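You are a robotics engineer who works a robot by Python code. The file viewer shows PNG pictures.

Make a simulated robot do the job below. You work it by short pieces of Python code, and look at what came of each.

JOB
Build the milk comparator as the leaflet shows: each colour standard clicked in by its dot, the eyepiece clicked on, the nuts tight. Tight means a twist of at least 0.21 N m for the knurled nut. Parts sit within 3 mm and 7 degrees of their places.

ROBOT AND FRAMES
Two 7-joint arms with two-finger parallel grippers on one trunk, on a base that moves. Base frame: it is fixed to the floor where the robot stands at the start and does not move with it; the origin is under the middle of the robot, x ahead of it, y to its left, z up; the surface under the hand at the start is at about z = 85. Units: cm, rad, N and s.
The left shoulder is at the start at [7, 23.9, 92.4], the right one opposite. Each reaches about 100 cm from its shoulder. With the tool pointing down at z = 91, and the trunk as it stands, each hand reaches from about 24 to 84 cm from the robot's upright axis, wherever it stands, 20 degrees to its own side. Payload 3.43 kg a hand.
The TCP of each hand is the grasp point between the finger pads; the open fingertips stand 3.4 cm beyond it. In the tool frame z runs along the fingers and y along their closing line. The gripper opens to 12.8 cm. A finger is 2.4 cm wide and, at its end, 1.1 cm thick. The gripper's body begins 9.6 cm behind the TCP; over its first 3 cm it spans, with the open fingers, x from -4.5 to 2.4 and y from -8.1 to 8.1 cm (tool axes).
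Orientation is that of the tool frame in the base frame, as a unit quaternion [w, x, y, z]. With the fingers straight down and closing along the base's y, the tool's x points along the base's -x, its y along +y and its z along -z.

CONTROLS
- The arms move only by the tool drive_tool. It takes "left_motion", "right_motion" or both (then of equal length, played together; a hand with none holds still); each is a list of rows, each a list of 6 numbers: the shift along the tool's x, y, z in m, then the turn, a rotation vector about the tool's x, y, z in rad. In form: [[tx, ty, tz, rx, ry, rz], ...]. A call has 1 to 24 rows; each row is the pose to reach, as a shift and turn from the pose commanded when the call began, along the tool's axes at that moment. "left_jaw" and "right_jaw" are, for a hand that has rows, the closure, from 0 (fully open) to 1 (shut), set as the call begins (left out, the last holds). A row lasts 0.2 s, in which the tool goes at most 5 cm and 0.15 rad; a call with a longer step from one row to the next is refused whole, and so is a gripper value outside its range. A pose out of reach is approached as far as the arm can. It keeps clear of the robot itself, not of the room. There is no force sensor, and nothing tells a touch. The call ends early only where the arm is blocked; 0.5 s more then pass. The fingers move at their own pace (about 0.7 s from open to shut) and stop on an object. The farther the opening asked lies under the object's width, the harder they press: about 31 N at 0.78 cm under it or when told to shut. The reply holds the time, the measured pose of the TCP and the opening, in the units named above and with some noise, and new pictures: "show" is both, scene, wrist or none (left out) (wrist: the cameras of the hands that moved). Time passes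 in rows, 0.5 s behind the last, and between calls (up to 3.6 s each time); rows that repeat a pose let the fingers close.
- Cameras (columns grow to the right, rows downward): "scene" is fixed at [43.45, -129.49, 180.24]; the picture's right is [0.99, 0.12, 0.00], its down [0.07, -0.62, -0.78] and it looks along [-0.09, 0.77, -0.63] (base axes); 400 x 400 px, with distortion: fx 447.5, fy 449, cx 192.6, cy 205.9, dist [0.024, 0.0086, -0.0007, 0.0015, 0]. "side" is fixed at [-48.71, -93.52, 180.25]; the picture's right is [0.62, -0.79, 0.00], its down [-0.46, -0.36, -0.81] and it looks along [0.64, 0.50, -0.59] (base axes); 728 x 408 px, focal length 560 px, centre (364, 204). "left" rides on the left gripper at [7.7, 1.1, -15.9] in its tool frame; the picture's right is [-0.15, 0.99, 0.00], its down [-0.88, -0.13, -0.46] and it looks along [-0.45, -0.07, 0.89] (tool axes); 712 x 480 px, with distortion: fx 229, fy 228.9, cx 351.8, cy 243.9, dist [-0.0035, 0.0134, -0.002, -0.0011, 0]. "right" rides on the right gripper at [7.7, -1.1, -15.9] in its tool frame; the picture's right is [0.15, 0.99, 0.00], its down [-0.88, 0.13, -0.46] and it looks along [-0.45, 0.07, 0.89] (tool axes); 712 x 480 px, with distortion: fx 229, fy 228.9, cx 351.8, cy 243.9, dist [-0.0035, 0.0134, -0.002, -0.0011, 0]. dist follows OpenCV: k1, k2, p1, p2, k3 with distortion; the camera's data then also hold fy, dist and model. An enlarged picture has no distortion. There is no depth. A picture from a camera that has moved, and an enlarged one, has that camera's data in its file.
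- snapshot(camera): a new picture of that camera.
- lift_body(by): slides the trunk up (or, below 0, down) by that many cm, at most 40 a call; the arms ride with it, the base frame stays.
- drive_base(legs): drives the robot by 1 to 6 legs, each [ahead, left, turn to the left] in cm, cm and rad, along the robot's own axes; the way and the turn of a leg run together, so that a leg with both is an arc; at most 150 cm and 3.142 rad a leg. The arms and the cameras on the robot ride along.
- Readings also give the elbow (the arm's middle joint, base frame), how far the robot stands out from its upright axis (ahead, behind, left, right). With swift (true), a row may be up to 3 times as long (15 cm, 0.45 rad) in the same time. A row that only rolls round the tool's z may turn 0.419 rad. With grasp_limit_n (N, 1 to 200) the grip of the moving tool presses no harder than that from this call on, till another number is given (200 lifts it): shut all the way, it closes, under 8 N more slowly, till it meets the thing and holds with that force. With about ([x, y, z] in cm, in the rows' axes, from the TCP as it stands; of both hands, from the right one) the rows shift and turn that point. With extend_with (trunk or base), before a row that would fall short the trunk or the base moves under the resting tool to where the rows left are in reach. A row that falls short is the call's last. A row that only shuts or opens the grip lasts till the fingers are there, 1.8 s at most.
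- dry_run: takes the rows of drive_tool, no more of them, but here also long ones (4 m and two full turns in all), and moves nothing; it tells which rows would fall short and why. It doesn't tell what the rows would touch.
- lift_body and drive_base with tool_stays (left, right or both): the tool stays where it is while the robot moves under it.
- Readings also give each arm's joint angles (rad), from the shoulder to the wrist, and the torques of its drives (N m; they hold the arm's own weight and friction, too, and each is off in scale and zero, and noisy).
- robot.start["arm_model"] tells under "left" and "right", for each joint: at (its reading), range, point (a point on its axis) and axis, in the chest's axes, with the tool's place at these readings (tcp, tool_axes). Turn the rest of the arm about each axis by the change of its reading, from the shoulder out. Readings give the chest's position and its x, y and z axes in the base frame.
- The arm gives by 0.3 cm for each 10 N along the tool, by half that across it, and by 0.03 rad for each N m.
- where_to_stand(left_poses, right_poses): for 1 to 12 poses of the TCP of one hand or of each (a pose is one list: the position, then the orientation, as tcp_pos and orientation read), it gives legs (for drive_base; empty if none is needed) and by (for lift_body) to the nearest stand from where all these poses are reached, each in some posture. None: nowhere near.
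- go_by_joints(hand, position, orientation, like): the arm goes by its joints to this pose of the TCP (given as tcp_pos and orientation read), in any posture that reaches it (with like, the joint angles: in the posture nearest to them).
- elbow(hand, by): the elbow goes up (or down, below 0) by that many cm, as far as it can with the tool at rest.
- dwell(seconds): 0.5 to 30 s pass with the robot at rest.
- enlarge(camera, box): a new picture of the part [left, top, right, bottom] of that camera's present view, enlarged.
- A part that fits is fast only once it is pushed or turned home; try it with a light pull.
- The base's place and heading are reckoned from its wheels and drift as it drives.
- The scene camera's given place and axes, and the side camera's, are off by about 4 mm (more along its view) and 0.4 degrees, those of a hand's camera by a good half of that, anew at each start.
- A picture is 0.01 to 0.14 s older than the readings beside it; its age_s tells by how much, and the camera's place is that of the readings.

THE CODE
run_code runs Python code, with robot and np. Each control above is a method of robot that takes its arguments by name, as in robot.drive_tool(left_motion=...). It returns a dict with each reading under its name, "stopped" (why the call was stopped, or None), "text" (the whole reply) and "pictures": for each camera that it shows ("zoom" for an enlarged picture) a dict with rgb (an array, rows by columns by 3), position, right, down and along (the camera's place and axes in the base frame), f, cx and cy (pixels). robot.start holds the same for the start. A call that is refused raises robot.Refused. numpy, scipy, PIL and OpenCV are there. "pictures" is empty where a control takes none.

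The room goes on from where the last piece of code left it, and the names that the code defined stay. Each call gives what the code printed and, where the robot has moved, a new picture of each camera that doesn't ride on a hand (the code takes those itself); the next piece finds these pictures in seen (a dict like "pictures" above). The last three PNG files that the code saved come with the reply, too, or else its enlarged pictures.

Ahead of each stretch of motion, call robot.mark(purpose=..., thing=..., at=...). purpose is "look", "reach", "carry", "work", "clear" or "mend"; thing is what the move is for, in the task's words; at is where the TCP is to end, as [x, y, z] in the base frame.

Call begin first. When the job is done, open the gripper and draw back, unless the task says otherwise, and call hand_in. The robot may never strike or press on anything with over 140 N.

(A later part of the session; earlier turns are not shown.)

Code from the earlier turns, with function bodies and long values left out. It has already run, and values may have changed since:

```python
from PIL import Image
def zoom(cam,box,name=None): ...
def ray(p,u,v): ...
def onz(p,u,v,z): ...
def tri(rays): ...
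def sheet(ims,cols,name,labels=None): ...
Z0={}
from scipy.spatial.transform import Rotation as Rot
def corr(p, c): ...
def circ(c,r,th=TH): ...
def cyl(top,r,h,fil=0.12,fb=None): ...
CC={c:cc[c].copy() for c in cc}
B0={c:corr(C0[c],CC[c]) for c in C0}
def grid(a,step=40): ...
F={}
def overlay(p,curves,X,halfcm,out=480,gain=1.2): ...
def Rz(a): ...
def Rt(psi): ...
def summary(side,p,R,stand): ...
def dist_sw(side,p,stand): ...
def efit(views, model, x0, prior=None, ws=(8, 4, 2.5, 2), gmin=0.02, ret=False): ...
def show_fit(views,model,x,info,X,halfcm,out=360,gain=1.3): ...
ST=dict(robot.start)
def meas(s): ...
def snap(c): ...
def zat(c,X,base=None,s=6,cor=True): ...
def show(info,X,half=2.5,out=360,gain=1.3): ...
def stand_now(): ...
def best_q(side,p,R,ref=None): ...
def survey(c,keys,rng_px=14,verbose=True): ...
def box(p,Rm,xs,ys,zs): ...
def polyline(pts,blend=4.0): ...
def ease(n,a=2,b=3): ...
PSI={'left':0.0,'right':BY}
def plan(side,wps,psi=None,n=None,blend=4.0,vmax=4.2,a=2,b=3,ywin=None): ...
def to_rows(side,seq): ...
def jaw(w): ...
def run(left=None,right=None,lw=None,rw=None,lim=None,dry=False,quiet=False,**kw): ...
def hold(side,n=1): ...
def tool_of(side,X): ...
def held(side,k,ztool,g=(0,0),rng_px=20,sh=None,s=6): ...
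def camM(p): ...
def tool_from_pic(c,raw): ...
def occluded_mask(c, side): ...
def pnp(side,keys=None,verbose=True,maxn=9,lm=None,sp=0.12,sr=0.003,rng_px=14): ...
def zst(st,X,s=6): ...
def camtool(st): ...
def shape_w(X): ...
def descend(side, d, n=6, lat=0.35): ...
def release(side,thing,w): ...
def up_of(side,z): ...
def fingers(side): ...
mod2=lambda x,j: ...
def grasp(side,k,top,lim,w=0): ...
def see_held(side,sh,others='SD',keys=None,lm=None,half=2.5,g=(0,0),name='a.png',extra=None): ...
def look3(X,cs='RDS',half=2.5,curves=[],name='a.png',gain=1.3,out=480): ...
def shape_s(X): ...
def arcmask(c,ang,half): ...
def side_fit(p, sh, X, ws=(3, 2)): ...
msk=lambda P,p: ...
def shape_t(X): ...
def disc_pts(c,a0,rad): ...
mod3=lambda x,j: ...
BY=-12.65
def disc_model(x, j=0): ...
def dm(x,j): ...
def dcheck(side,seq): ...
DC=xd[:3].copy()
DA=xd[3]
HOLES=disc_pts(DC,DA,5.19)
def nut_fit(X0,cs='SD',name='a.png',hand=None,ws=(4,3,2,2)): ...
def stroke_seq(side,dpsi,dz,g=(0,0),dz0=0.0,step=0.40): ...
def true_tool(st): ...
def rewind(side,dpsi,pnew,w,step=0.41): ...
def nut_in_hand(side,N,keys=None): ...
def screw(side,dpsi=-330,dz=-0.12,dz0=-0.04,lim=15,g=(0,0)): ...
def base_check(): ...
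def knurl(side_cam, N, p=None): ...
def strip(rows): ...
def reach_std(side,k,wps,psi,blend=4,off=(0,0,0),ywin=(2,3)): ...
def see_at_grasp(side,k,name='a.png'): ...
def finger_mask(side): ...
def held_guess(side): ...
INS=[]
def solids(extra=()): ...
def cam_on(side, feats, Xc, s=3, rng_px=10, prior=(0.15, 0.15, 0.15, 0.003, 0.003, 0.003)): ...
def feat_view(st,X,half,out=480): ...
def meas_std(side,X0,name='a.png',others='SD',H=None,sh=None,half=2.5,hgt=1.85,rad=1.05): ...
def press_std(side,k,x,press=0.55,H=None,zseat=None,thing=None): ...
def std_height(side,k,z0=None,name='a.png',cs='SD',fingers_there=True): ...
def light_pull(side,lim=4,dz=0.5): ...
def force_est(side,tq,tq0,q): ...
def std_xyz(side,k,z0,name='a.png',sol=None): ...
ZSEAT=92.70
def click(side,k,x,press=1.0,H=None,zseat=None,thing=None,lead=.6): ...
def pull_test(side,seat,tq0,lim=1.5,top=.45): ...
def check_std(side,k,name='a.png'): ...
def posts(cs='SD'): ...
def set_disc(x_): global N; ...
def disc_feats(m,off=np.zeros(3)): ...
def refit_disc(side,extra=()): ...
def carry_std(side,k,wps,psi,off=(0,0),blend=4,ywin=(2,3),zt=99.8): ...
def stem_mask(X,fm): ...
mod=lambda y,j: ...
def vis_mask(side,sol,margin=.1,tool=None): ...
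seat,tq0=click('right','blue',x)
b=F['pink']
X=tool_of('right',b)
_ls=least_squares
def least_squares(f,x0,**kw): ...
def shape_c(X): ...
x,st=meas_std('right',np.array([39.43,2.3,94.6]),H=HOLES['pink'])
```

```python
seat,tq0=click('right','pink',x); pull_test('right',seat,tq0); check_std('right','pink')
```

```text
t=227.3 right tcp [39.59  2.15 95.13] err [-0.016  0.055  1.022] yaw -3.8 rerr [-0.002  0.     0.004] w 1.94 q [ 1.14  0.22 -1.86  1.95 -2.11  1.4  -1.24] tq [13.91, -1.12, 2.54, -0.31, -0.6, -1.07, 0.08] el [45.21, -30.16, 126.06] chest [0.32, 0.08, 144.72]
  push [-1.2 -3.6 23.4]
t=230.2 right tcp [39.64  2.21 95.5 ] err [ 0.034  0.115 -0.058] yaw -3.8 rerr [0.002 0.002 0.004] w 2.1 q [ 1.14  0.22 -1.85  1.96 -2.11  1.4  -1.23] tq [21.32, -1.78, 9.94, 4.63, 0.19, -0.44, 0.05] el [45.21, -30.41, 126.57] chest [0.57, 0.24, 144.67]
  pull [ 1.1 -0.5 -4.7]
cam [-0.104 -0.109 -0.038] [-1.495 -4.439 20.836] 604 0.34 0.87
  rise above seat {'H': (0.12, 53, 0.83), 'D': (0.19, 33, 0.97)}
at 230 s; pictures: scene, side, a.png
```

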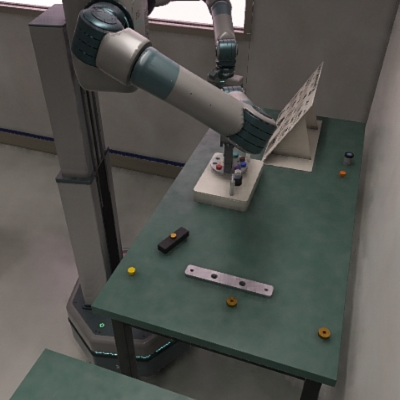

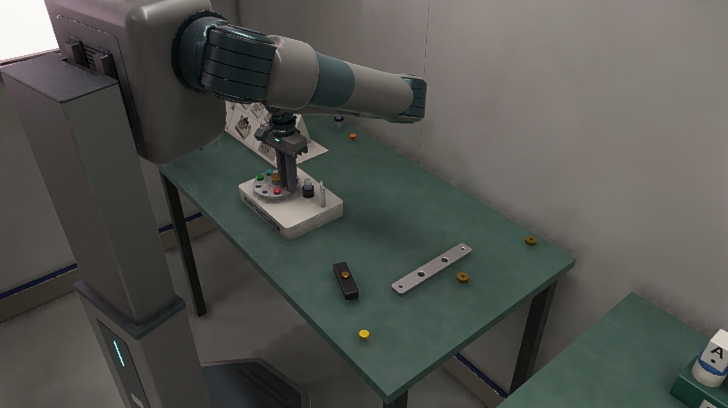

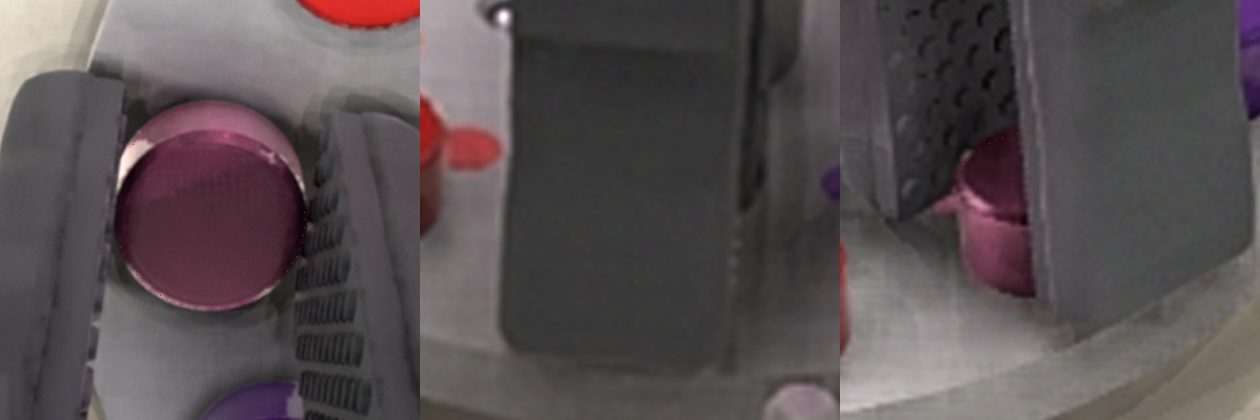

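```python
DA+=1.1; set_disc([DC[0],DC[1],0,DA]); refit_disc('right',[(HOLES['pink'][:2],1.15,91.6,93)]); check_std('right','pink')
```

```text
disc 2 [ 39.877   7.464 187.402] [ 0.045  0.099 -0.044] 748 0.28 0.96
cam [-0.156  0.009  0.036] [-2.092  3.776  4.254] 599 0.33 0.86
  rise above seat {'H': (0.11, 51, 0.82), 'D': (0.05, 33, 0.85)}
at 230 s; pictures: a.png
```

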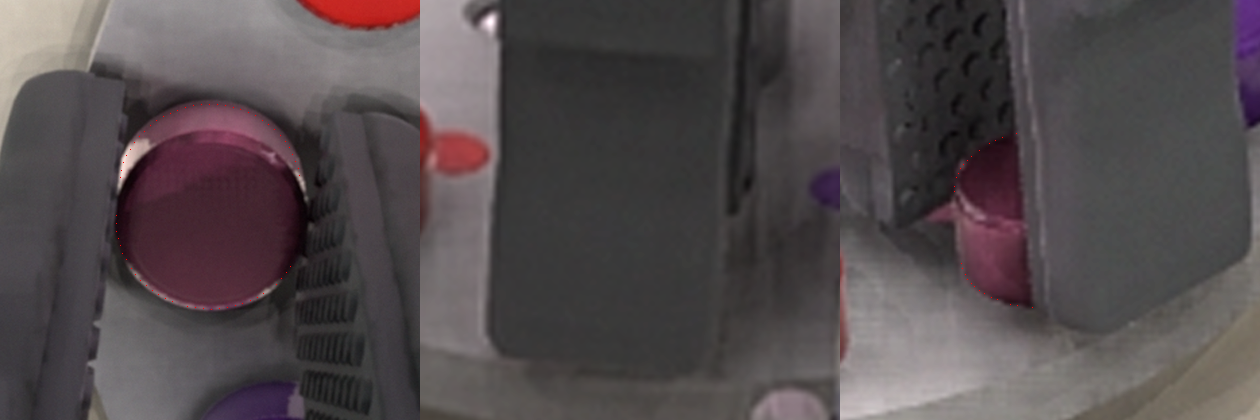

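```python
INS.append('pink'); release('right','pink colour standard',3.4)
b=F['yellow']; wps=[up_of('right',102),[36,-15,101.5],[32,-38,97.5],[b[0],b[1],94]]; bl=[3,6,7,2.5]
s=plan('right',wps+[[b[0],b[1],89.4]],psi=-123,blend=bl,b=4,ywin=(3,3)); dcheck('right',s); r=run(right=s,dry=True)
if 'every row' in r['text']: reach_std('right','yellow',wps,-123,blend=bl,off=(0,0,.1),ywin=(3,3))
```

```text
right rows 22 shoulder-wrist 34.2 47.9
22 every row is in reach
right rows 22 shoulder-wrist 34.2 47.9
t=236.7 right tcp [ 15.19 -43.56  89.37] err [ 0.064 -0.096 -0.03 ] yaw -123.2 rerr [ 0.001 -0.002 -0.003] w 3.38 q [ 0.52  1.46 -1.88  2.3  -2.85  0.84  0.41] tq [3.4, 15.1, 2.58, 5.11, 0.06, -0.11, 0.05] el [10.06, -66.07, 137.65] chest [0.32, -0.03, 144.92]
yellow [0.06  0.204 0.   ] 0.52 0.68 in tool [ 0.245 -0.169  2.551]
at 237 s; pictures: scene, side, a.png
```

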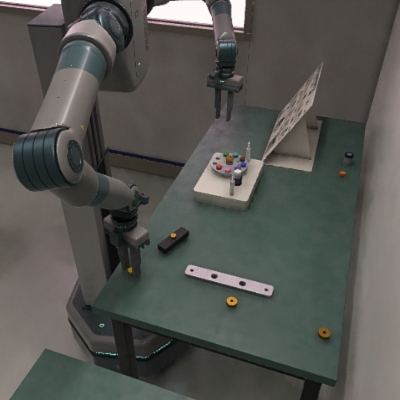

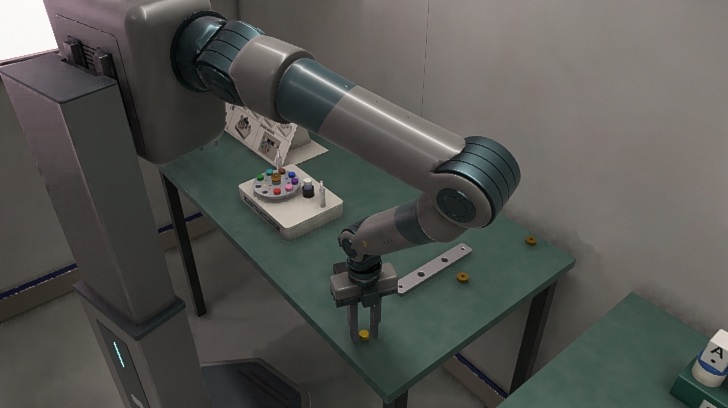

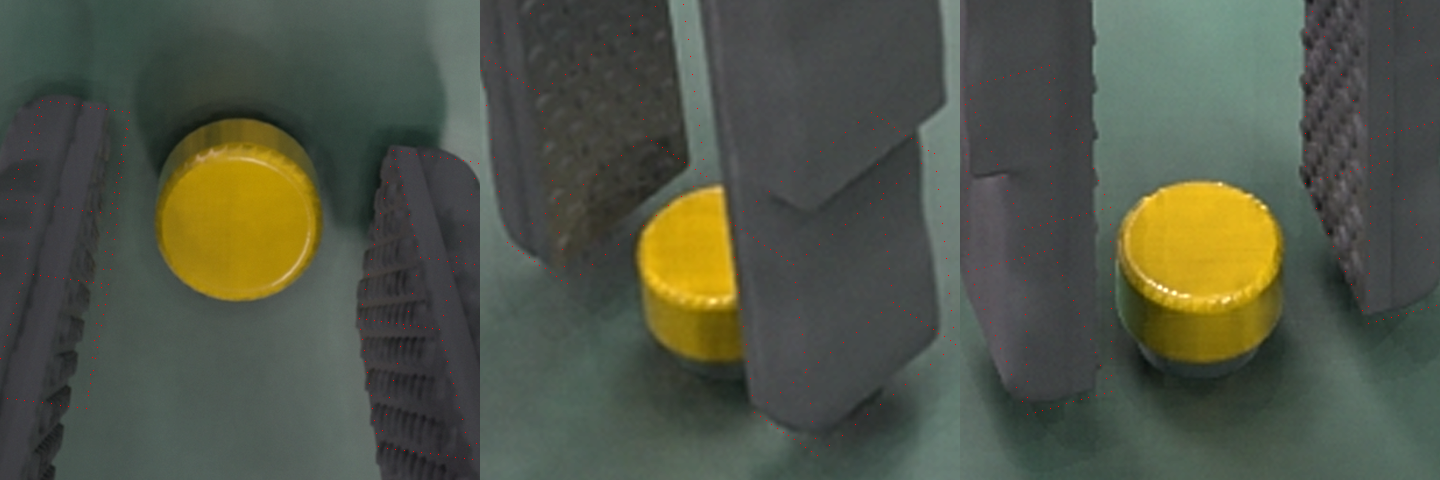

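```python
refit_disc('right')
x=carry_std('right','yellow',[up_of('right',94),[32,-36,98],[36,-14,103]],-123,blend=[2.5,7,6],zt=101.5,off=(0,0))
```

```text
disc 2 [ 39.876   7.439 187.385] [-0.001 -0.025 -0.017] 1250 0.18 0.99
t=237.7 right tcp [ 15.1  -43.42  89.36] err [-0.026  0.044 -0.04 ] yaw -123.2 rerr [ 0.001 -0.002 -0.003] w 1.93 q [ 0.52  1.46 -1.88  2.3  -2.85  0.84  0.41] tq [2.84, 15.59, 2.35, 4.88, 0.01, -0.17, 0.11] el [10.18, -66.29, 137.55] chest [0.32, -0.03, 144.92]
grip yellow top at tool z 2.6 [89.37 89.59 89.36 89.35] w 1.93
right rows 21 shoulder-wrist 34.0 50.7
t=243.1 right tcp [35.42 10.2  96.95] err [-0.084 -0.037 -0.05 ] yaw -123.2 rerr [ 0.001 -0.002 -0.003] w 1.93 q [ 0.95  0.06 -1.66  1.9  -2.2   1.66  0.86] tq [17.87, -4.08, 8.29, 4.8, 0.03, -0.15, 0.1] el [41.89, -23.38, 119.49] chest [0.46, 0.35, 144.89]
disc 2 [ 39.877   7.438 187.367] [ 0.001 -0.002 -0.018] 1048 0.2 0.97
cam [-0.031  0.097  0.19 ] [1.904 2.743 2.315] 644 0.42 0.87
hand view [35.458 10.247 94.338] 47 0.48 0.72
   S [0.007 0.014 0.016] 32 0.15 1.0 True
   D [ 0.03  -0.002  0.031] 35 0.2 0.91 True
all views [35.469 10.257 94.369] 0.27 0.87
hole [35.506 10.236 91.63 ] shift [ 0.037 -0.021]
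at 243 s; pictures: scene, side, a.png
```

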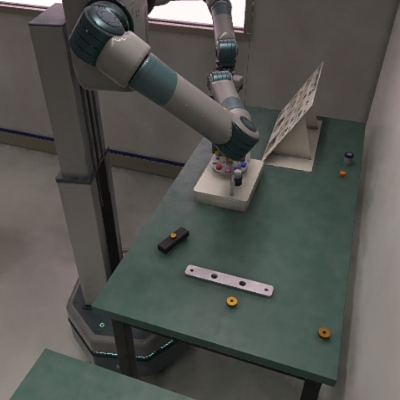

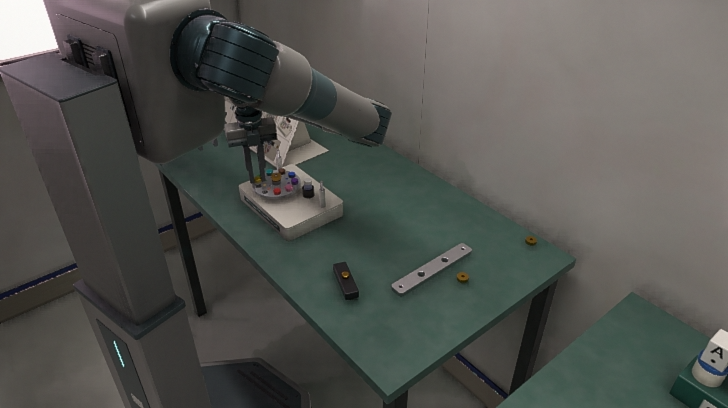

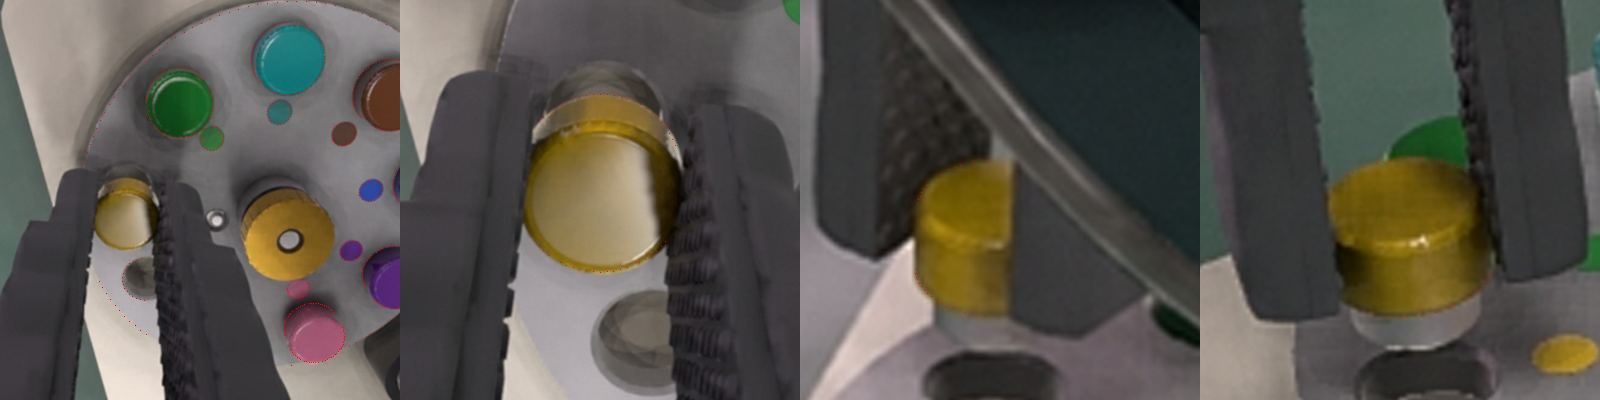

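```python
seat,tq0=click('right','yellow',x); pull_test('right',seat,tq0); refit_disc('right',[(HOLES['yellow'][:2],1.15,91.6,93)]); check_std('right','yellow')
```

```text
t=244.7 right tcp [35.49 10.34 95.3 ] err [-0.051  0.124  0.969] yaw -123.1 rerr [-0.002 -0.008 -0.002] w 1.93 q [ 0.93  0.06 -1.69  1.87 -2.23  1.63  0.84] tq [12.25, -1.84, 2.71, 0.24, -0.22, -1.0, 0.05] el [41.23, -23.17, 119.01] chest [0.18, 0.11, 144.99]
  push [-0.5 -3.3 22.3]
t=247.4 right tcp [35.5  10.17 95.87] err [-0.041 -0.046  0.089] yaw -123.1 rerr [-0.003  0.001 -0.002] w 2.06 q [ 0.94  0.06 -1.68  1.88 -2.22  1.64  0.84] tq [18.24, -4.88, 8.22, 4.42, 0.05, -0.21, 0.07] el [41.58, -23.42, 119.43] chest [0.3, 0.28, 145.0]
  pull [-0.  -0.3  0.3]
disc 2 [ 39.869   7.428 187.437] [-0.008 -0.01   0.07 ] 1000 0.22 0.95
cam [-0.206  0.251  0.165] [1.412 1.28  1.913] 642 0.41 0.87
  rise above seat {'H': (0.42, 48, 0.65), 'S': (0.43, 37, 1.0), 'D': (0.45, 51, 0.88)}
at 247 s; pictures: scene, side, a.png
```

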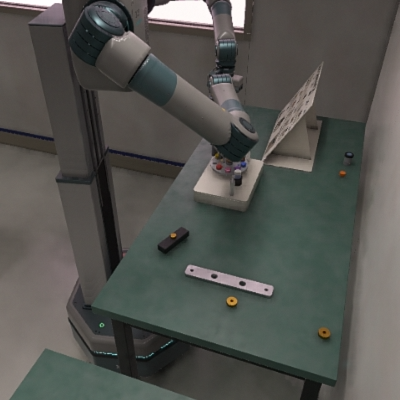

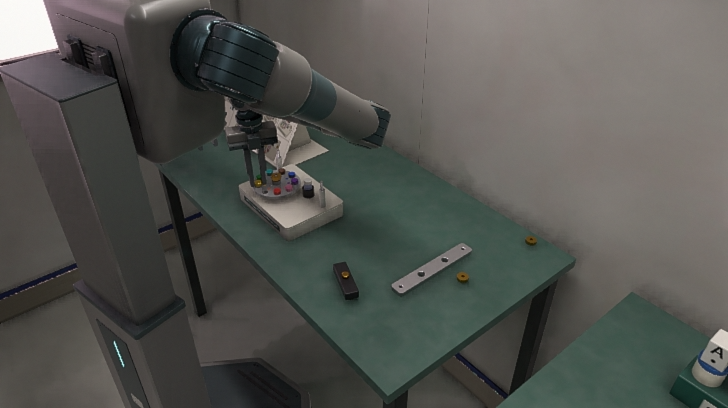

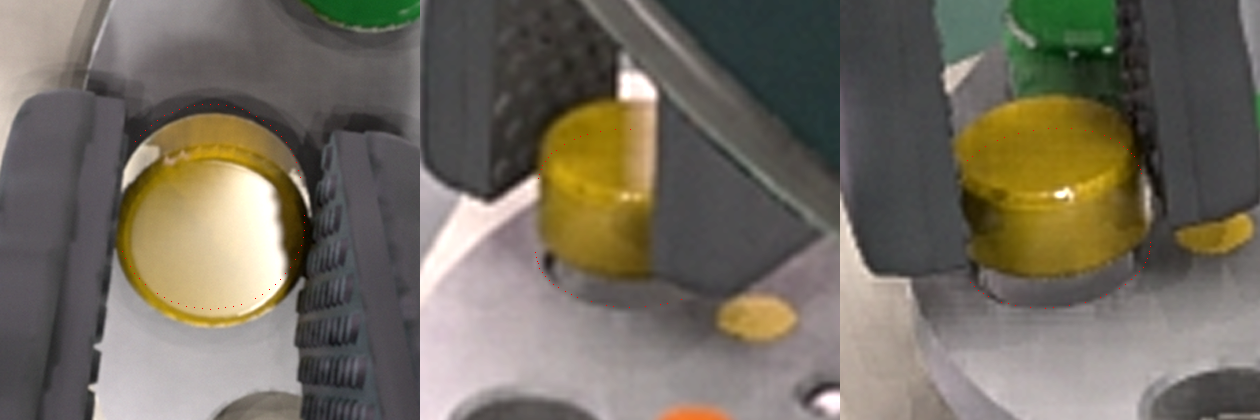

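```python
def lift_clear(side,k,seat,thing=None):
    robot.mark(purpose='mend',thing=thing or k+' colour standard',at=[float(v) for v in seat+[0,0,2.3]])
    run(**{side:hold(side),side[0]+'w':0},lim=200,quiet=True)
    run(**{side:[(seat+[0,0,z],PSI[side]) for z in (.95,1.6,2.1,2.3)]})
    X0=np.array([*HOLES[k][:2],ZSEAT+2.3]); refit_disc(side,[(X0[:2],1.15,X0[2]-1.85,X0[2])])
    x,st=meas_std(side,X0,H=HOLES[k]); print('shift',HOLES[k][:2]-x[:2]); return x
x=lift_clear('right','yellow',seat)
```

```text
t=249.1 right tcp [35.59 10.26 97.7 ] err [0.049 0.044 0.069] yaw -123.0 rerr [-0.004  0.003 -0.   ] w 1.94 q [ 0.96  0.05 -1.66  1.91 -2.19  1.67  0.86] tq [18.53, -4.72, 8.67, 4.23, 0.07, -0.06, 0.06] el [42.17, -23.07, 120.39] chest [0.31, 0.29, 145.0]
disc 2 [ 39.862   7.428 187.419] [-0.007 -0.    -0.018] 1082 0.18 0.95
cam [-0.065  0.185  0.17 ] [-0.71   2.457  3.438] 644 0.38 0.89
hand view [35.485 10.242 94.967] 49 0.51 0.86
   S [-0.016 -0.033 -0.039] 29 0.15 1.0 True
   D [-0.003 -0.059 -0.053] 43 0.17 1.0 True
all views [35.483 10.216 94.907] 0.32 0.89
shift [0.006 0.007]
at 249 s; pictures: scene, side, a.png
```

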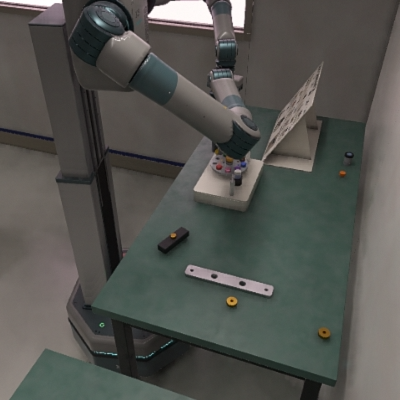

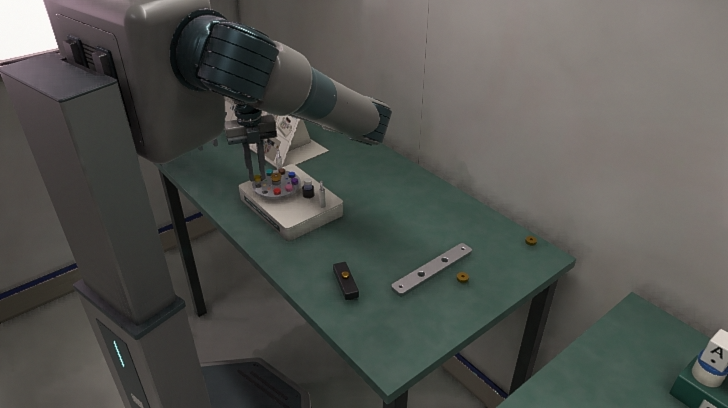

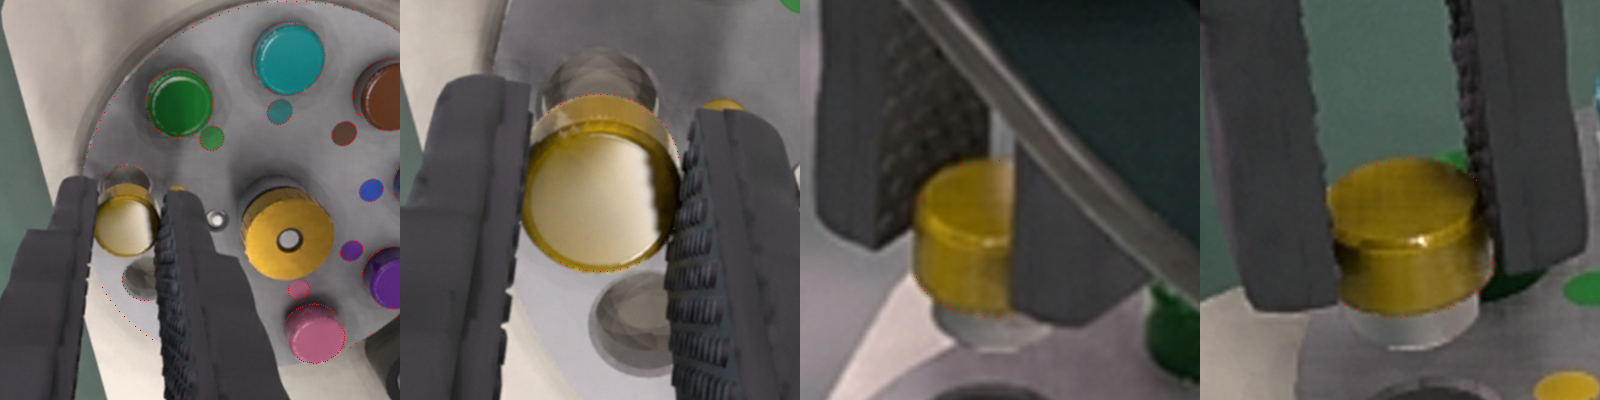

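```python
seat,tq0=click('right','yellow',x,press=1.05); pull_test('right',seat,tq0,lim=1.0,top=.35); refit_disc('right',[(HOLES['yellow'][:2],1.15,91.6,93)]); check_std('right','yellow')
```

```text
t=250.8 right tcp [35.54 10.23 95.29] err [-0.007  0.007  0.915] yaw -122.9 rerr [-0.004 -0.     0.002] w 1.94 q [ 0.93  0.05 -1.68  1.86 -2.22  1.63  0.83] tq [12.59, -1.68, 2.39, 0.09, -0.28, -0.8, 0.16] el [41.14, -23.08, 118.96] chest [0.29, 0.14, 145.04]
  push [-0.5 -2.9 23.1]
t=253.6 right tcp [35.46 10.21 95.68] err [-0.087 -0.013 -0.095] yaw -122.9 rerr [ 0.001 -0.002  0.001] w 2.06 q [ 0.94  0.06 -1.68  1.88 -2.22  1.64  0.84] tq [19.44, -5.15, 9.2, 5.01, -0.01, 0.08, 0.09] el [41.34, -23.02, 118.97] chest [0.49, 0.31, 144.93]
  pull [-0.2  0.4 -2.9]
disc 2 [ 39.855   7.425 187.403] [-0.007 -0.003 -0.017] 986 0.26 0.95
cam [-0.056  0.211  0.165] [1.192 5.71  8.058] 629 0.41 0.86
  rise above seat {'H': (0.09, 26, 0.88), 'S': (0.05, 38, 1.0), 'D': (0.06, 47, 1.0)}
at 254 s; pictures: scene, side, a.png
```

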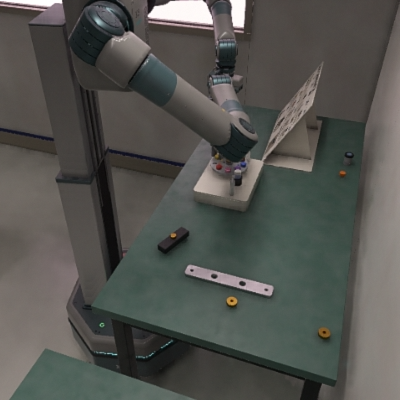

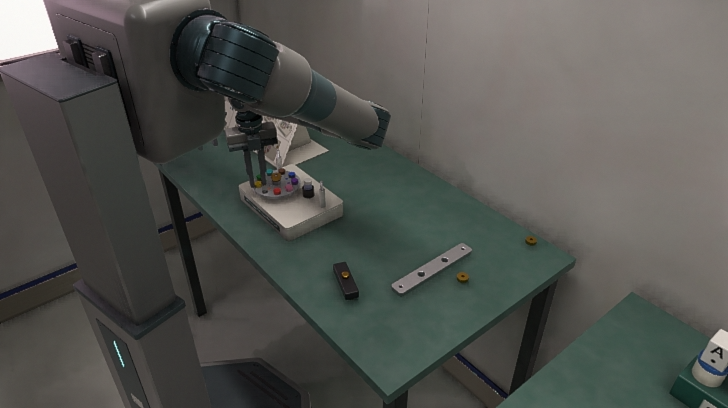

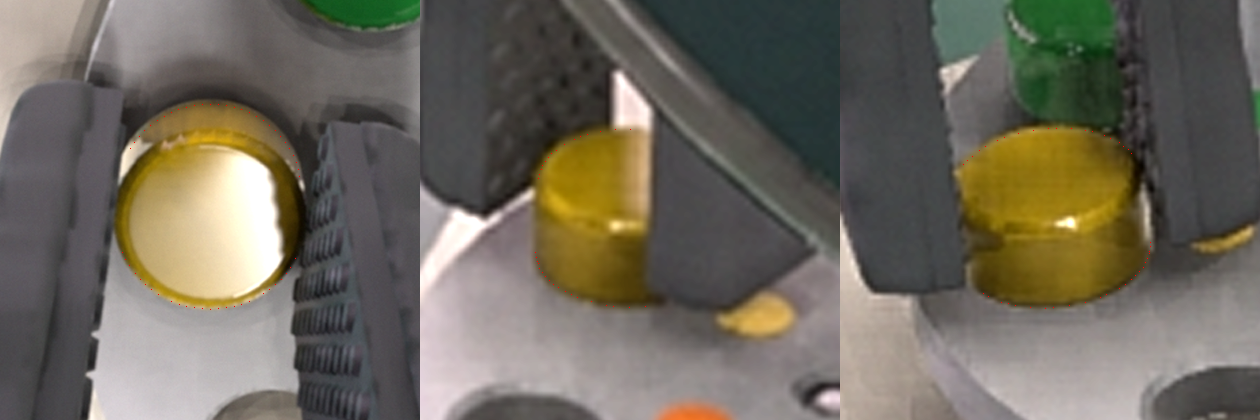

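```python
INS.append('yellow')
BS={c:corr(snap(c),CC[c]) for c in 'SD'}
pa=corr(zoom('side',[440,330,561,408]),CC['D']); pb=corr(zoom('scene',[300,300,400,400]),CC['S']); pc=corr(zoom('scene',[270,40,400,200]),CC['S'])
Image.fromarray(grid(np.clip(pa['rgb']*2.2,0,255).astype('uint8'))).save('a.png'); Image.fromarray(grid(np.clip(pb['rgb']*2.2,0,255).astype('uint8'))).resize((800,800)).save('b.png'); Image.fromarray(grid(np.clip(pc['rgb']*1.6,0,255).astype('uint8'))).resize((800,800)).save('c.png')
```

```text
at 254 s; pictures: a.png, b.png, c.png
```

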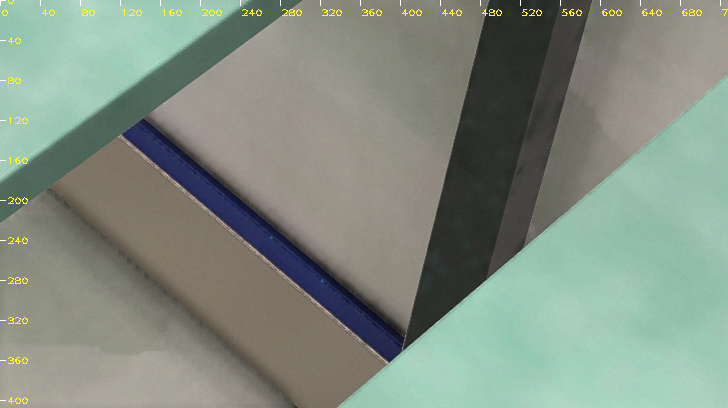

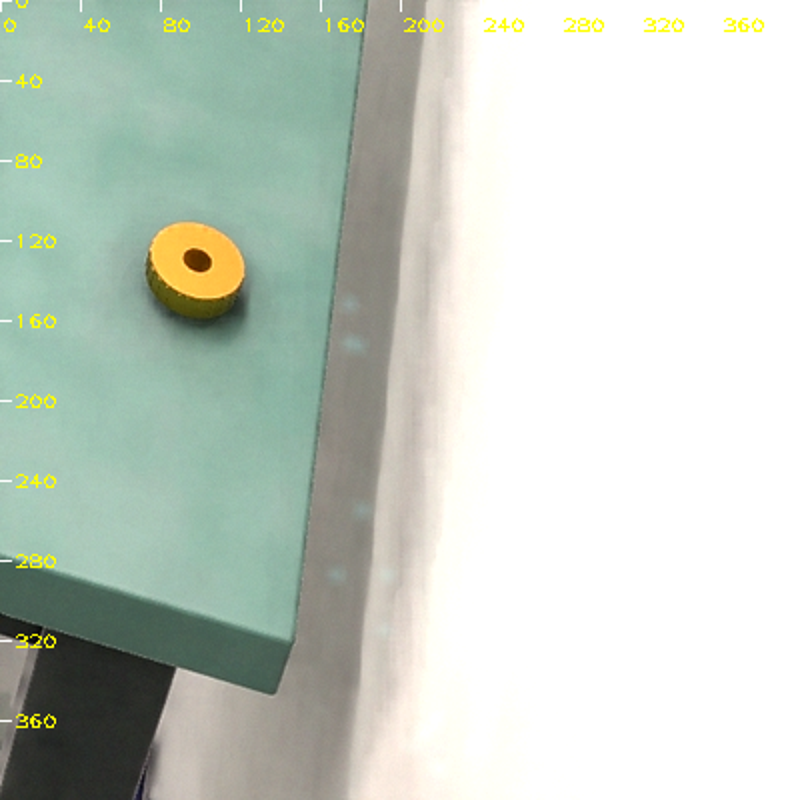

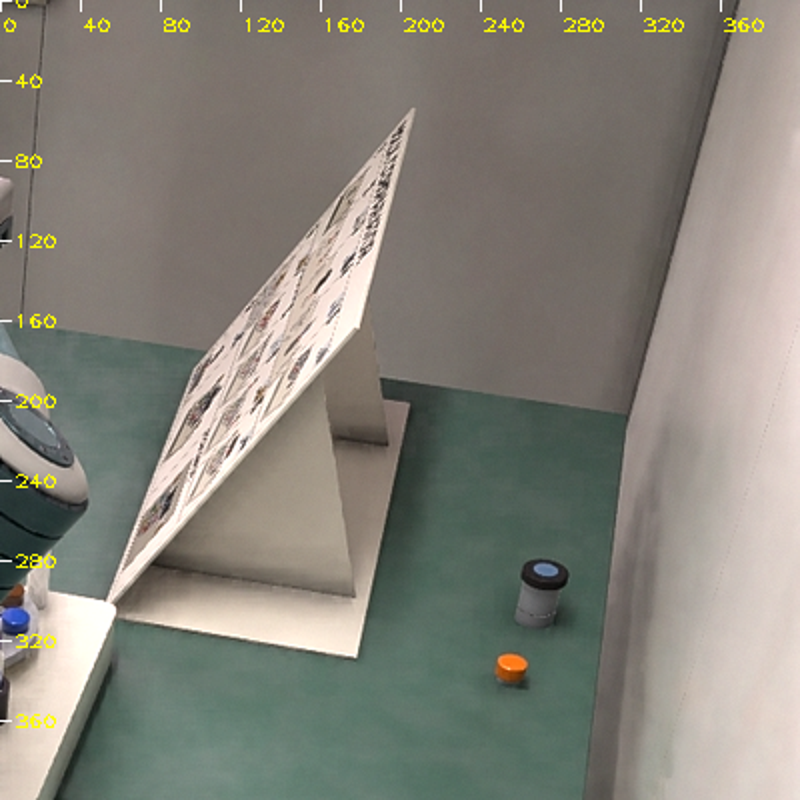

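```python
ua=np.array([np.cos(np.radians(BY)),np.sin(np.radians(BY)),0])
for nm,P_ in [('floor1',onz(pa,48,190,0)),('floor2',onz(pa,298,406,0)),('tab1',onz(pb,146,320,85)),('tab2',onz(pb,181,0,85)),('tab3',onz(pc,313,207,85)),('tab4',onz(pc,292,398,85)),('orange',F['orange']),('eye',F['eye']),('nutB',F['nutB']),('foot',onz(pc,178,329,85.2))]:
    print(nm,P_.round(1),round(P_@ua,1))
LT=tri([ray(pc,179,164),ray(B0['D'],313.5,79)]); print('leaflet top right',LT)
LT2=tri([ray(pc,207,54),ray(B0['D'],243,41)]); print('leaflet top left',LT2)
tg2=[('left','orange',[81.4,13.4,89.4],0),('left','orangehole',[34.7,6.8,95],-83),('left','orangehole_up',[34.7,6.8,99.5],-83),('left','eye',[84.5,22.2,91.3],0),('left','boss',[44,2.2,107],0),
('right','nutB',[67.4,-58.1,88.8],-100),('right','prism',[25.2,-30,90],-120),('right','prismup',[25.2,-30,93],-120),('right','postR',[41.7,-8.3,103],-100),('right','postL',[46.4,12.8,100],-100),('right','mid',[44,2.2,103],-100)]
for stand in [(5.5,0.3,-0.15,145),(6.5,-0.3,-0.1,145),(7,-0.3,-0.15,145),(8.5,-0.3,0,145)]:
    print(stand)
    for side,nm,p,psi in tg2: print('  ',side,nm,round(dist_sw(side,p,stand),1),summary(side,p,Rt(psi),stand).split('|')[0])
```

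```text
floor1 [ 79.7 -30.5   0. ] 84.4
floor2 [ 74.8 -54.    0. ] 84.8
tab1 [ 69.  -69.9  85. ] 82.7
tab2 [ 74.3 -45.8  85. ] 82.6
tab3 [97.4 56.7 85. ] 82.6
tab4 [84.8 -0.2 85. ] 82.8
orange [81.4 13.4 86.8] 76.5
eye [84.5 22.2 89.4] 77.6
nutB [ 67.4 -58.1  86.4] 78.5
foot [70.5 14.9 85.2] 65.6
leaflet top right (array([ 66.711,  16.255, 111.256]), [0.133, 0.133])
leaflet top left (array([ 74.41 ,  55.923, 111.928]), [0.166, 0.166])
(5.5, 0.3, -0.15, 145)
   left orange 73.6 A n=47 m=0.47 q=[ 1.2  0.3 -1.8  0.8 -1.6  1.1 -2.5] el=[ 45.  35. 129.]
   left orangehole 36.3 A n=17 m=0.48 q=[ 1.1  0.5 -2.1  2.4 -2.4  1.4 -2.4] el=[ 41.  41. 126.]
   left orangehole_up 33.1 A n=16 m=0.51 q=[ 1.2  0.5 -2.1  2.4 -2.3  1.4 -2.3] el=[ 43.  40. 129.]
   left eye 75.0 A n=49 m=0.24 q=[ 1.2  0.4 -1.6  0.6 -1.6  1.1 -2.8] el=[ 44.  37. 129.]
   left boss 37.9 A n=18 m=0.61 q=[ 1.5  0.4 -2.   2.3 -1.9  1.3 -1. ] el=[ 47.  39. 140.]
   right nutB 75.2 A n=51 m=0.92 q=[ 1.1  0.6 -1.6  0.6 -1.5  1.1 -1.6] el=[ 40. -45. 128.]
   right prism 35.9 A n=20 m=0.23 q=[ 0.3  1.  -1.4  2.4 -2.6  1.4  0.2] el=[ 16. -59. 122.] 
   right prismup 33.3 A n=21 m=0.27 q=[ 0.4  1.  -1.4  2.4 -2.6  1.5  0.2] el=[ 16. -59. 123.] 
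   right postR 41.1 A n=19 m=0.63 q=[ 1.4  0.3 -1.9  2.2 -2.   1.4  0.4] el=[ 47. -34. 135.]
   right postL 57.2 A n=20 m=0.27 q=[ 1.  -0.1 -1.5  1.6 -2.2  1.7  0.2] el=[ 41. -15. 121.]
   right mid 47.9 A n=21 m=0.49 q=[ 1.2  0.1 -1.8  2.  -2.   1.5  0.4] el=[ 47. -25. 130.]
(6.5, -0.3, -0.1, 145)
   left orange 73.7 A n=46 m=0.47 q=[ 1.2  0.3 -1.8  0.7 -1.6  1.1 -2.5] el=[ 46.  33. 129.]
   left orangehole 36.3 A n=17 m=0.49 q=[ 1.1  0.4 -2.1  2.4 -2.4  1.4 -2.4] el=[ 42.  40. 126.]
   left orangehole_up 33.2 A n=17 m=0.51 q=[ 1.2  0.4 -2.1  2.4 -2.3  1.5 -2.3] el=[ 43.  39. 129.]
   left eye 75.1 A n=48 m=0.23 q=[ 1.2  0.3 -1.7  0.6 -1.6  1.1 -2.8] el=[ 45.  35. 129.]
   left boss 37.9 A n=18 m=0.63 q=[ 1.5  0.4 -1.9  2.3 -1.9  1.3 -1.1] el=[ 47.  37. 139.]
   right nutB 73.3 A n=52 m=0.92 q=[ 1.1  0.7 -1.5  0.8 -1.6  1.1 -1.4] el=[ 37. -50. 128.]
   right prism 34.9 A n=20 m=0.18 q=[ 0.1  1.  -1.2  2.4 -2.7  1.4  0.1] el=[ 11. -59. 121.] 
   right prismup 32.2 A n=21 m=0.21 q=[ 0.1  1.  -1.2  2.5 -2.6  1.5  0.2] el=[ 11. -60. 122.] 
   right postR 39.5 A n=18 m=0.62 q=[ 1.4  0.3 -2.   2.3 -2.   1.4  0.5] el=[ 47. -35. 135.]
   right postL 56.0 A n=20 m=0.30 q=[ 1.  -0.1 -1.6  1.7 -2.1  1.6  0.3] el=[ 43. -17. 123.]
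   right mid 46.5 A n=21 m=0.51 q=[ 1.2  0.1 -1.8  2.  -2.   1.5  0.5] el=[ 47. -26. 130.]
(7, -0.3, -0.15, 145)
   left orange 72.2 A n=47 m=0.55 q=[ 1.2  0.4 -1.9  0.9 -1.6  1.  -2.5] el=[ 45.  37. 130.]
   left orangehole 35.2 A n=17 m=0.45 q=[ 1.1  0.5 -2.1  2.4 -2.4  1.4 -2.4] el=[ 41.  41. 125.]
   left orangehole_up 32.0 A n=16 m=0.50 q=[ 1.2  0.5 -2.1  2.5 -2.3  1.5 -2.3] el=[ 43.  40. 128.]
   left eye 73.6 A n=51 m=0.32 q=[ 1.2  0.5 -1.7  0.7 -1.6  1.1 -2.7] el=[ 44.  40. 130.]
   left boss 36.4 A n=18 m=0.60 q=[ 1.5  0.4 -2.   2.3 -2.   1.3 -1. ] el=[ 47.  39. 140.]
   right nutB 73.7 A n=50 m=0.94 q=[ 1.1  0.7 -1.6  0.7 -1.6  1.1 -1.5] el=[ 39. -48. 129.]
   right prism 35.2 A n=20 m=0.19 q=[ 0.3  1.  -1.4  2.4 -2.7  1.4  0.2] el=[ 15. -59. 121.] 
   right prismup 32.5 A n=21 m=0.23 q=[ 0.3  1.  -1.4  2.5 -2.6  1.5  0.2] el=[ 15. -59. 122.] 
   right postR 40.2 A n=19 m=0.62 q=[ 1.3  0.3 -1.9  2.2 -2.   1.4  0.5] el=[ 47. -34. 134.]
   right postL 56.6 A n=19 m=0.26 q=[ 0.9 -0.1 -1.6  1.7 -2.2  1.7  0.2] el=[ 41. -15. 120.]
   right mid 47.2 A n=21 m=0.48 q=[ 1.2  0.1 -1.8  2.  -2.   1.5  0.4] el=[ 47. -24. 130.]
(8.5, -0.3, 0, 145)
   left orange 74.2 A n=33 m=0.45 q=[ 1.2  0.2 -1.9  0.7 -1.5  1.1 -2.6] el=[ 46.  28. 129.]
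   left orangehole 36.8 A n=18 m=0.50 q=[ 1.1  0.4 -2.1  2.3 -2.4  1.5 -2.5] el=[ 42.  37. 124.]
   left orangehole_up 33.8 A n=17 m=0.49 q=[ 1.2  0.3 -2.   2.4 -2.3  1.5 -2.4] el=[ 44.  36. 127.]
   left eye 75.5 A n=48 m=0.21 q=[ 1.2  0.2 -1.7  0.5 -1.6  1.1 -2.8] el=[ 46.  30. 129.]
   left boss 38.6 A n=19 m=0.62 q=[ 1.4  0.3 -1.9  2.3 -1.9  1.4 -1.1] el=[ 48.  33. 138.]
   right nutB 70.2 A n=51 m=0.98 q=[ 1.   0.9 -1.5  1.  -1.6  1.  -1.3] el=[ 30. -57. 130.]
   right prism 33.4 A n=15 m=0.07 q=[-0.4  0.9 -0.6  2.4 -2.8  1.5 -0. ] el=[ -2. -57. 120.] 
   right prismup 30.6 
   right postR 35.9 A n=17 m=0.57 q=[ 1.3  0.4 -2.   2.4 -2.1  1.4  0.7] el=[ 46. -38. 135.]
   right postL 52.9 A n=21 m=0.39 q=[ 1.1 -0.  -1.7  1.8 -2.1  1.6  0.5] el=[ 45. -20. 125.]
   right mid 43.1 A n=21 m=0.58 q=[ 1.3  0.2 -1.9  2.1 -2.   1.4  0.6] el=[ 48. -28. 133.]
at 254 s; pictures: none, as the robot has not moved
```

```python
BRC=(F['b1']+F['b4'])/2; d=F['b4']-F['b1']; BRA=np.degrees(np.arctan2(d[1],d[0])); print(BRC,BRA)
def bridge_model(c,a,tilt=0,roll=0,m=None,z=0):
    Rr=Rz(np.radians(a))*Rot.from_rotvec([roll,tilt,0]); c=np.array(c)
    f=[('circ',c+Rr.apply(circ([u,0,0],r)),m) for u,r in ((-10.8,BR[0]),(10.8,BR[0]),(-4.1,BR[1]),(4.1,BR[1]))]
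    for sg in (-1,1):
        f.append(('line',c+Rr.apply(np.stack([np.linspace(-11,11,40),np.full(40,sg*BR[2]),np.zeros(40)],1)),m))
        f.append(('line',c+Rr.apply(np.stack([np.full(8,sg*BR[3]),np.linspace(-.9,.9,8),np.zeros(8)],1)),m))
    return f
BR=[.53,.93,1.7,12.5]
vs=[corr(Z0['bridge',c],CC[c]) for c in 'SD']+[zat(c,BRC,s=4.2) for c in 'SD']
def mod(x,j):
    BR[:]=x[4:8]; return bridge_model(x[:3],x[3])
xb,i=efit(vs[2:],mod,[*BRC,BRA,*BR],ws=(3,2,2)); print(xb,i['med'],i['inl']); BR[:]=xb[4:8]
sheet(show_fit(vs[2:],mod,xb,i,BRC,13.5,800),2,'a.png')
```

```text
[ 42.74  -43.479  86.228] -12.66677107498267
[ 42.744 -43.478  86.117 -12.678   0.45    0.889   1.966  12.519] 0.27 0.82
at 254 s; pictures: a.png
```

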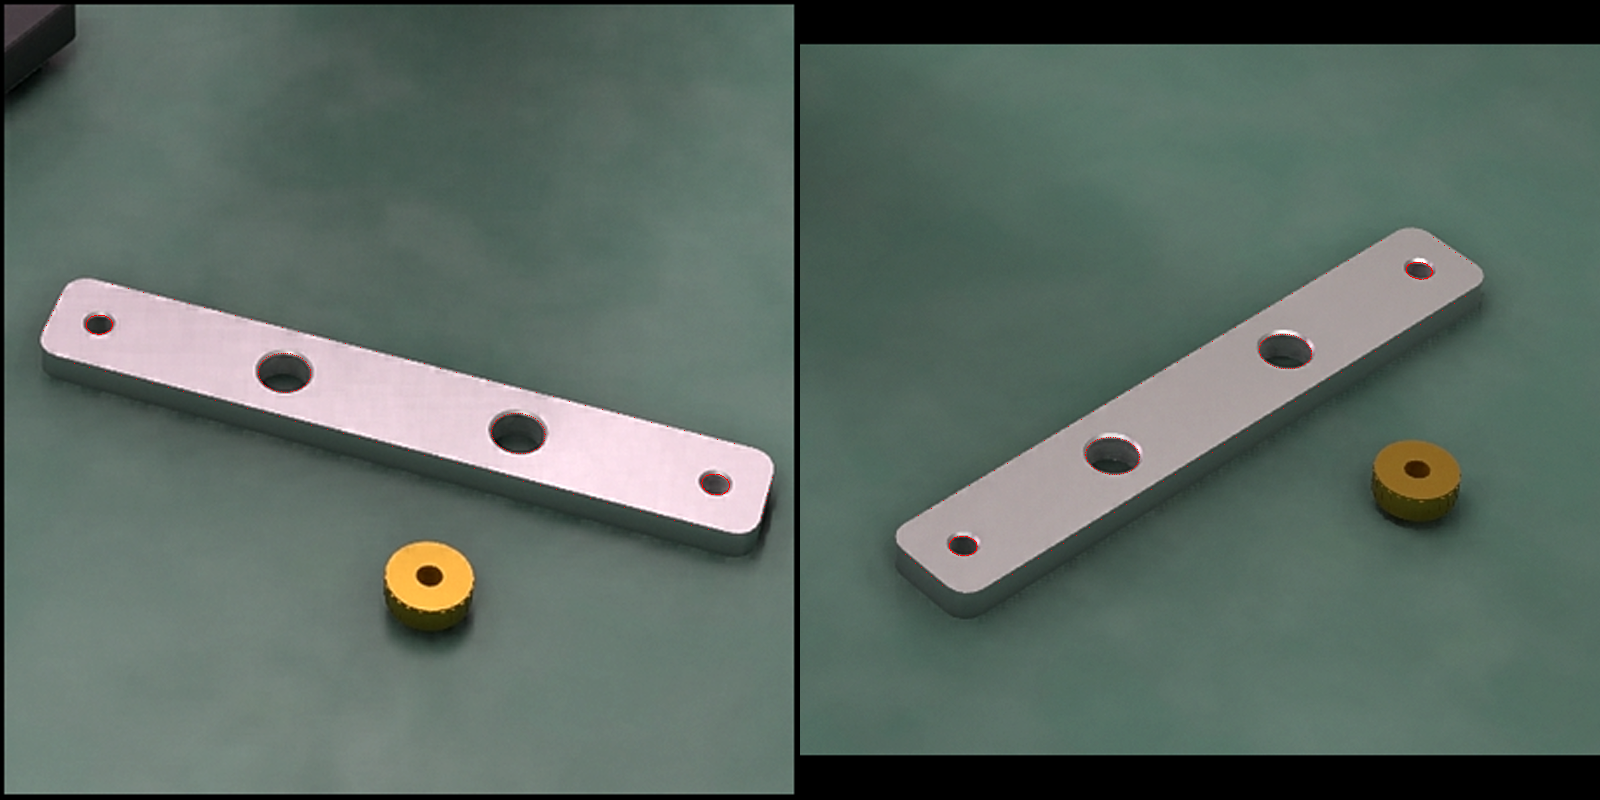

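```python
BR[:]=[.45,.89,1.8,12.5]; BRC=np.array([42.744,-43.478,86.21]); BRA=-12.68
release('right','yellow colour standard',5.6)
# the base will step about 7 cm ahead and turn 0.12 rad right; the hand rides along to above the bridge
NEW=np.array([6.6,-0.3,-0.115]); r0=np.array(ST['robot x, y, heading']); dth=NEW[2]-r0[2]
pre=Rz(-dth).apply([BRC[0]-NEW[0],BRC[1]-NEW[1],0])+[r0[0],r0[1],97]; print(pre)
robot.mark(purpose='reach',thing='bridge',at=[BRC[0],BRC[1],88.6])
s=plan('right',[up_of('right',102),[37,-14,102],pre],psi=BRA-np.degrees(dth),blend=[3,6],ywin=(3,0)); dcheck('right',s); run(right=s)
p,R=meas('right'); Rm=R.as_matrix()
bx=box(p,Rm,(-4.5,2.4),(-6.5,6.5),(-9.6,-15))+[p+(circ([0,0,-23.6],4.5))@Rm.T]
X=p+Rm@[0,0,-14]
sheet([overlay(zat(c,X,s=3),bx,X,17,700,1.7) for c in 'SD'],2,'a.png')
pa=corr(zoom('side',[370,0,490,120]),CC['D']); Image.fromarray(grid(np.clip(pa['rgb']*1.6,0,255).astype('uint8'))).save('b.png')
```

```text
[ 40.982 -38.85   97.   ]
right rows 18 shoulder-wrist 37.1 50.5
t=258.9 right tcp [ 40.93 -38.81  96.75] err [-0.052  0.04  -0.25 ] yaw -5.7 rerr [0.004 0.002 0.   ] w 5.6 q [ 1.35  1.18 -2.08  2.11 -2.06  1.03 -1.95] tq [13.33, 3.26, 7.57, 3.03, -0.08, -0.05, 0.15] el [25.16, -62.58, 139.33] chest [0.45, 0.07, 145.0]
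at 259 s; pictures: scene, side, a.png, b.png
```

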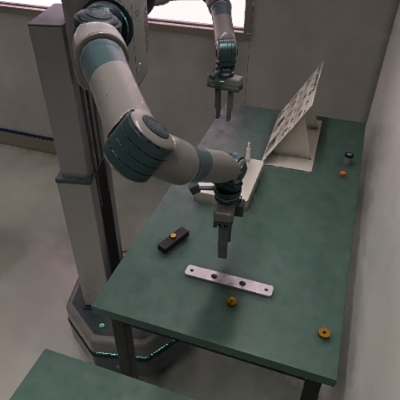

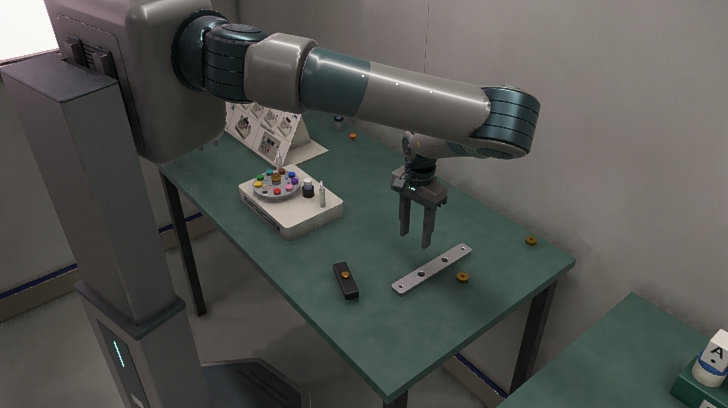

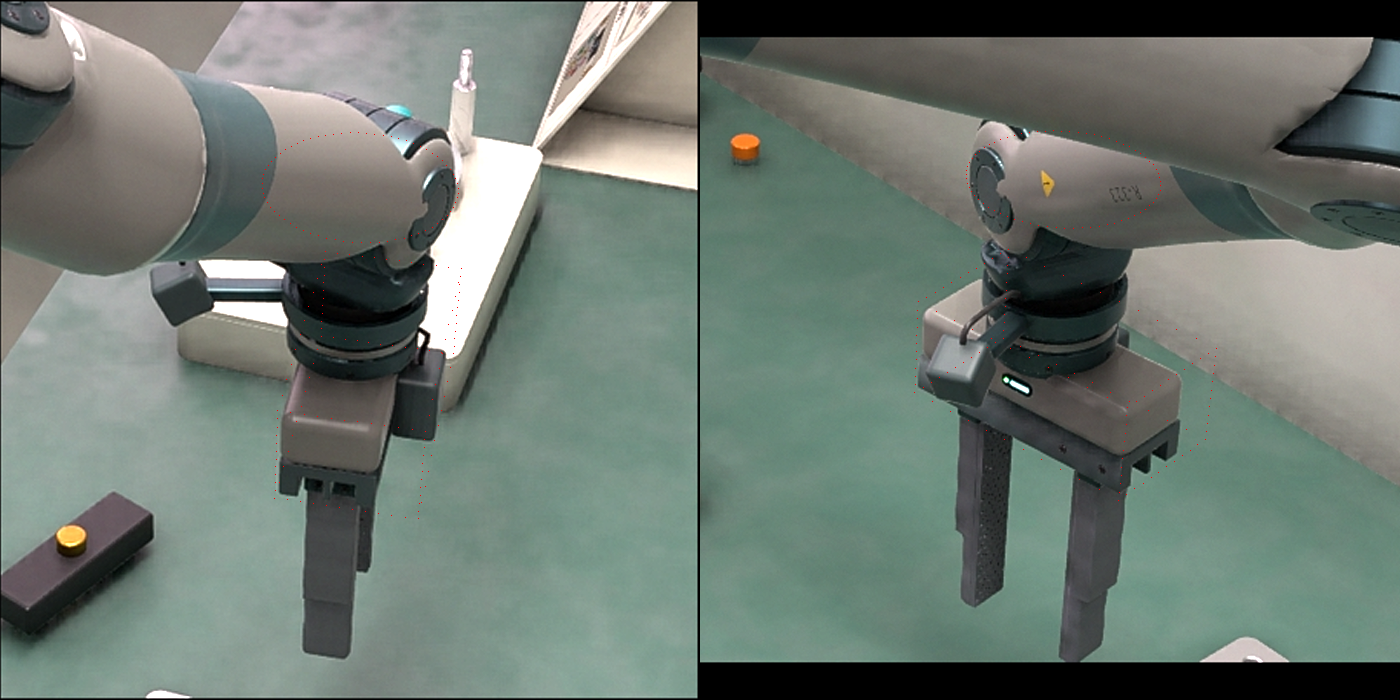

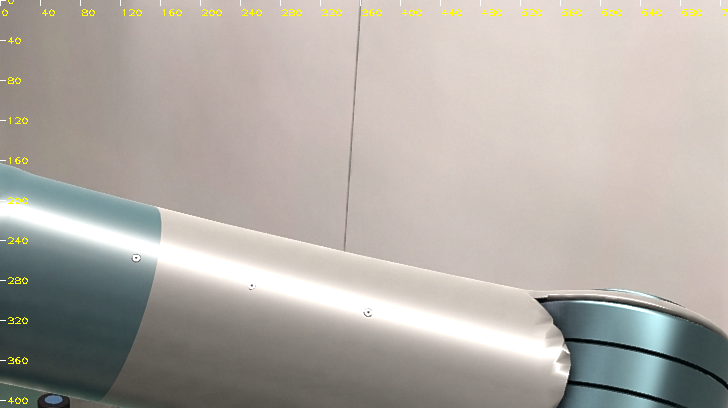

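```python
def hline(p,u,v): o,d=ray(p,u,v); return o[:2],d[:2]/np.linalg.norm(d[:2])
o1,d1=hline(pa,352,130); o2,d2=hline(pc,367,280)
t=np.linalg.solve(np.stack([d1,-d2],1),o2-o1); Wp=o1+t[0]*d1; print('seam',Wp,Wp@ua[:2])
vs=[zat(c,DC) for c in 'D']; sheet([overlay(v,[],DC,8,640,1.2) for v in vs],1,'a.png')
print(ST['robot x, y, heading'],ST['stands out'])
```

```text
seam [ 86.113 -10.496] 86.32126428432626
[-0.11, -0.35, 0.006] [46.6, 29.9, 68.5, 70.6]
at 259 s; pictures: a.png
```

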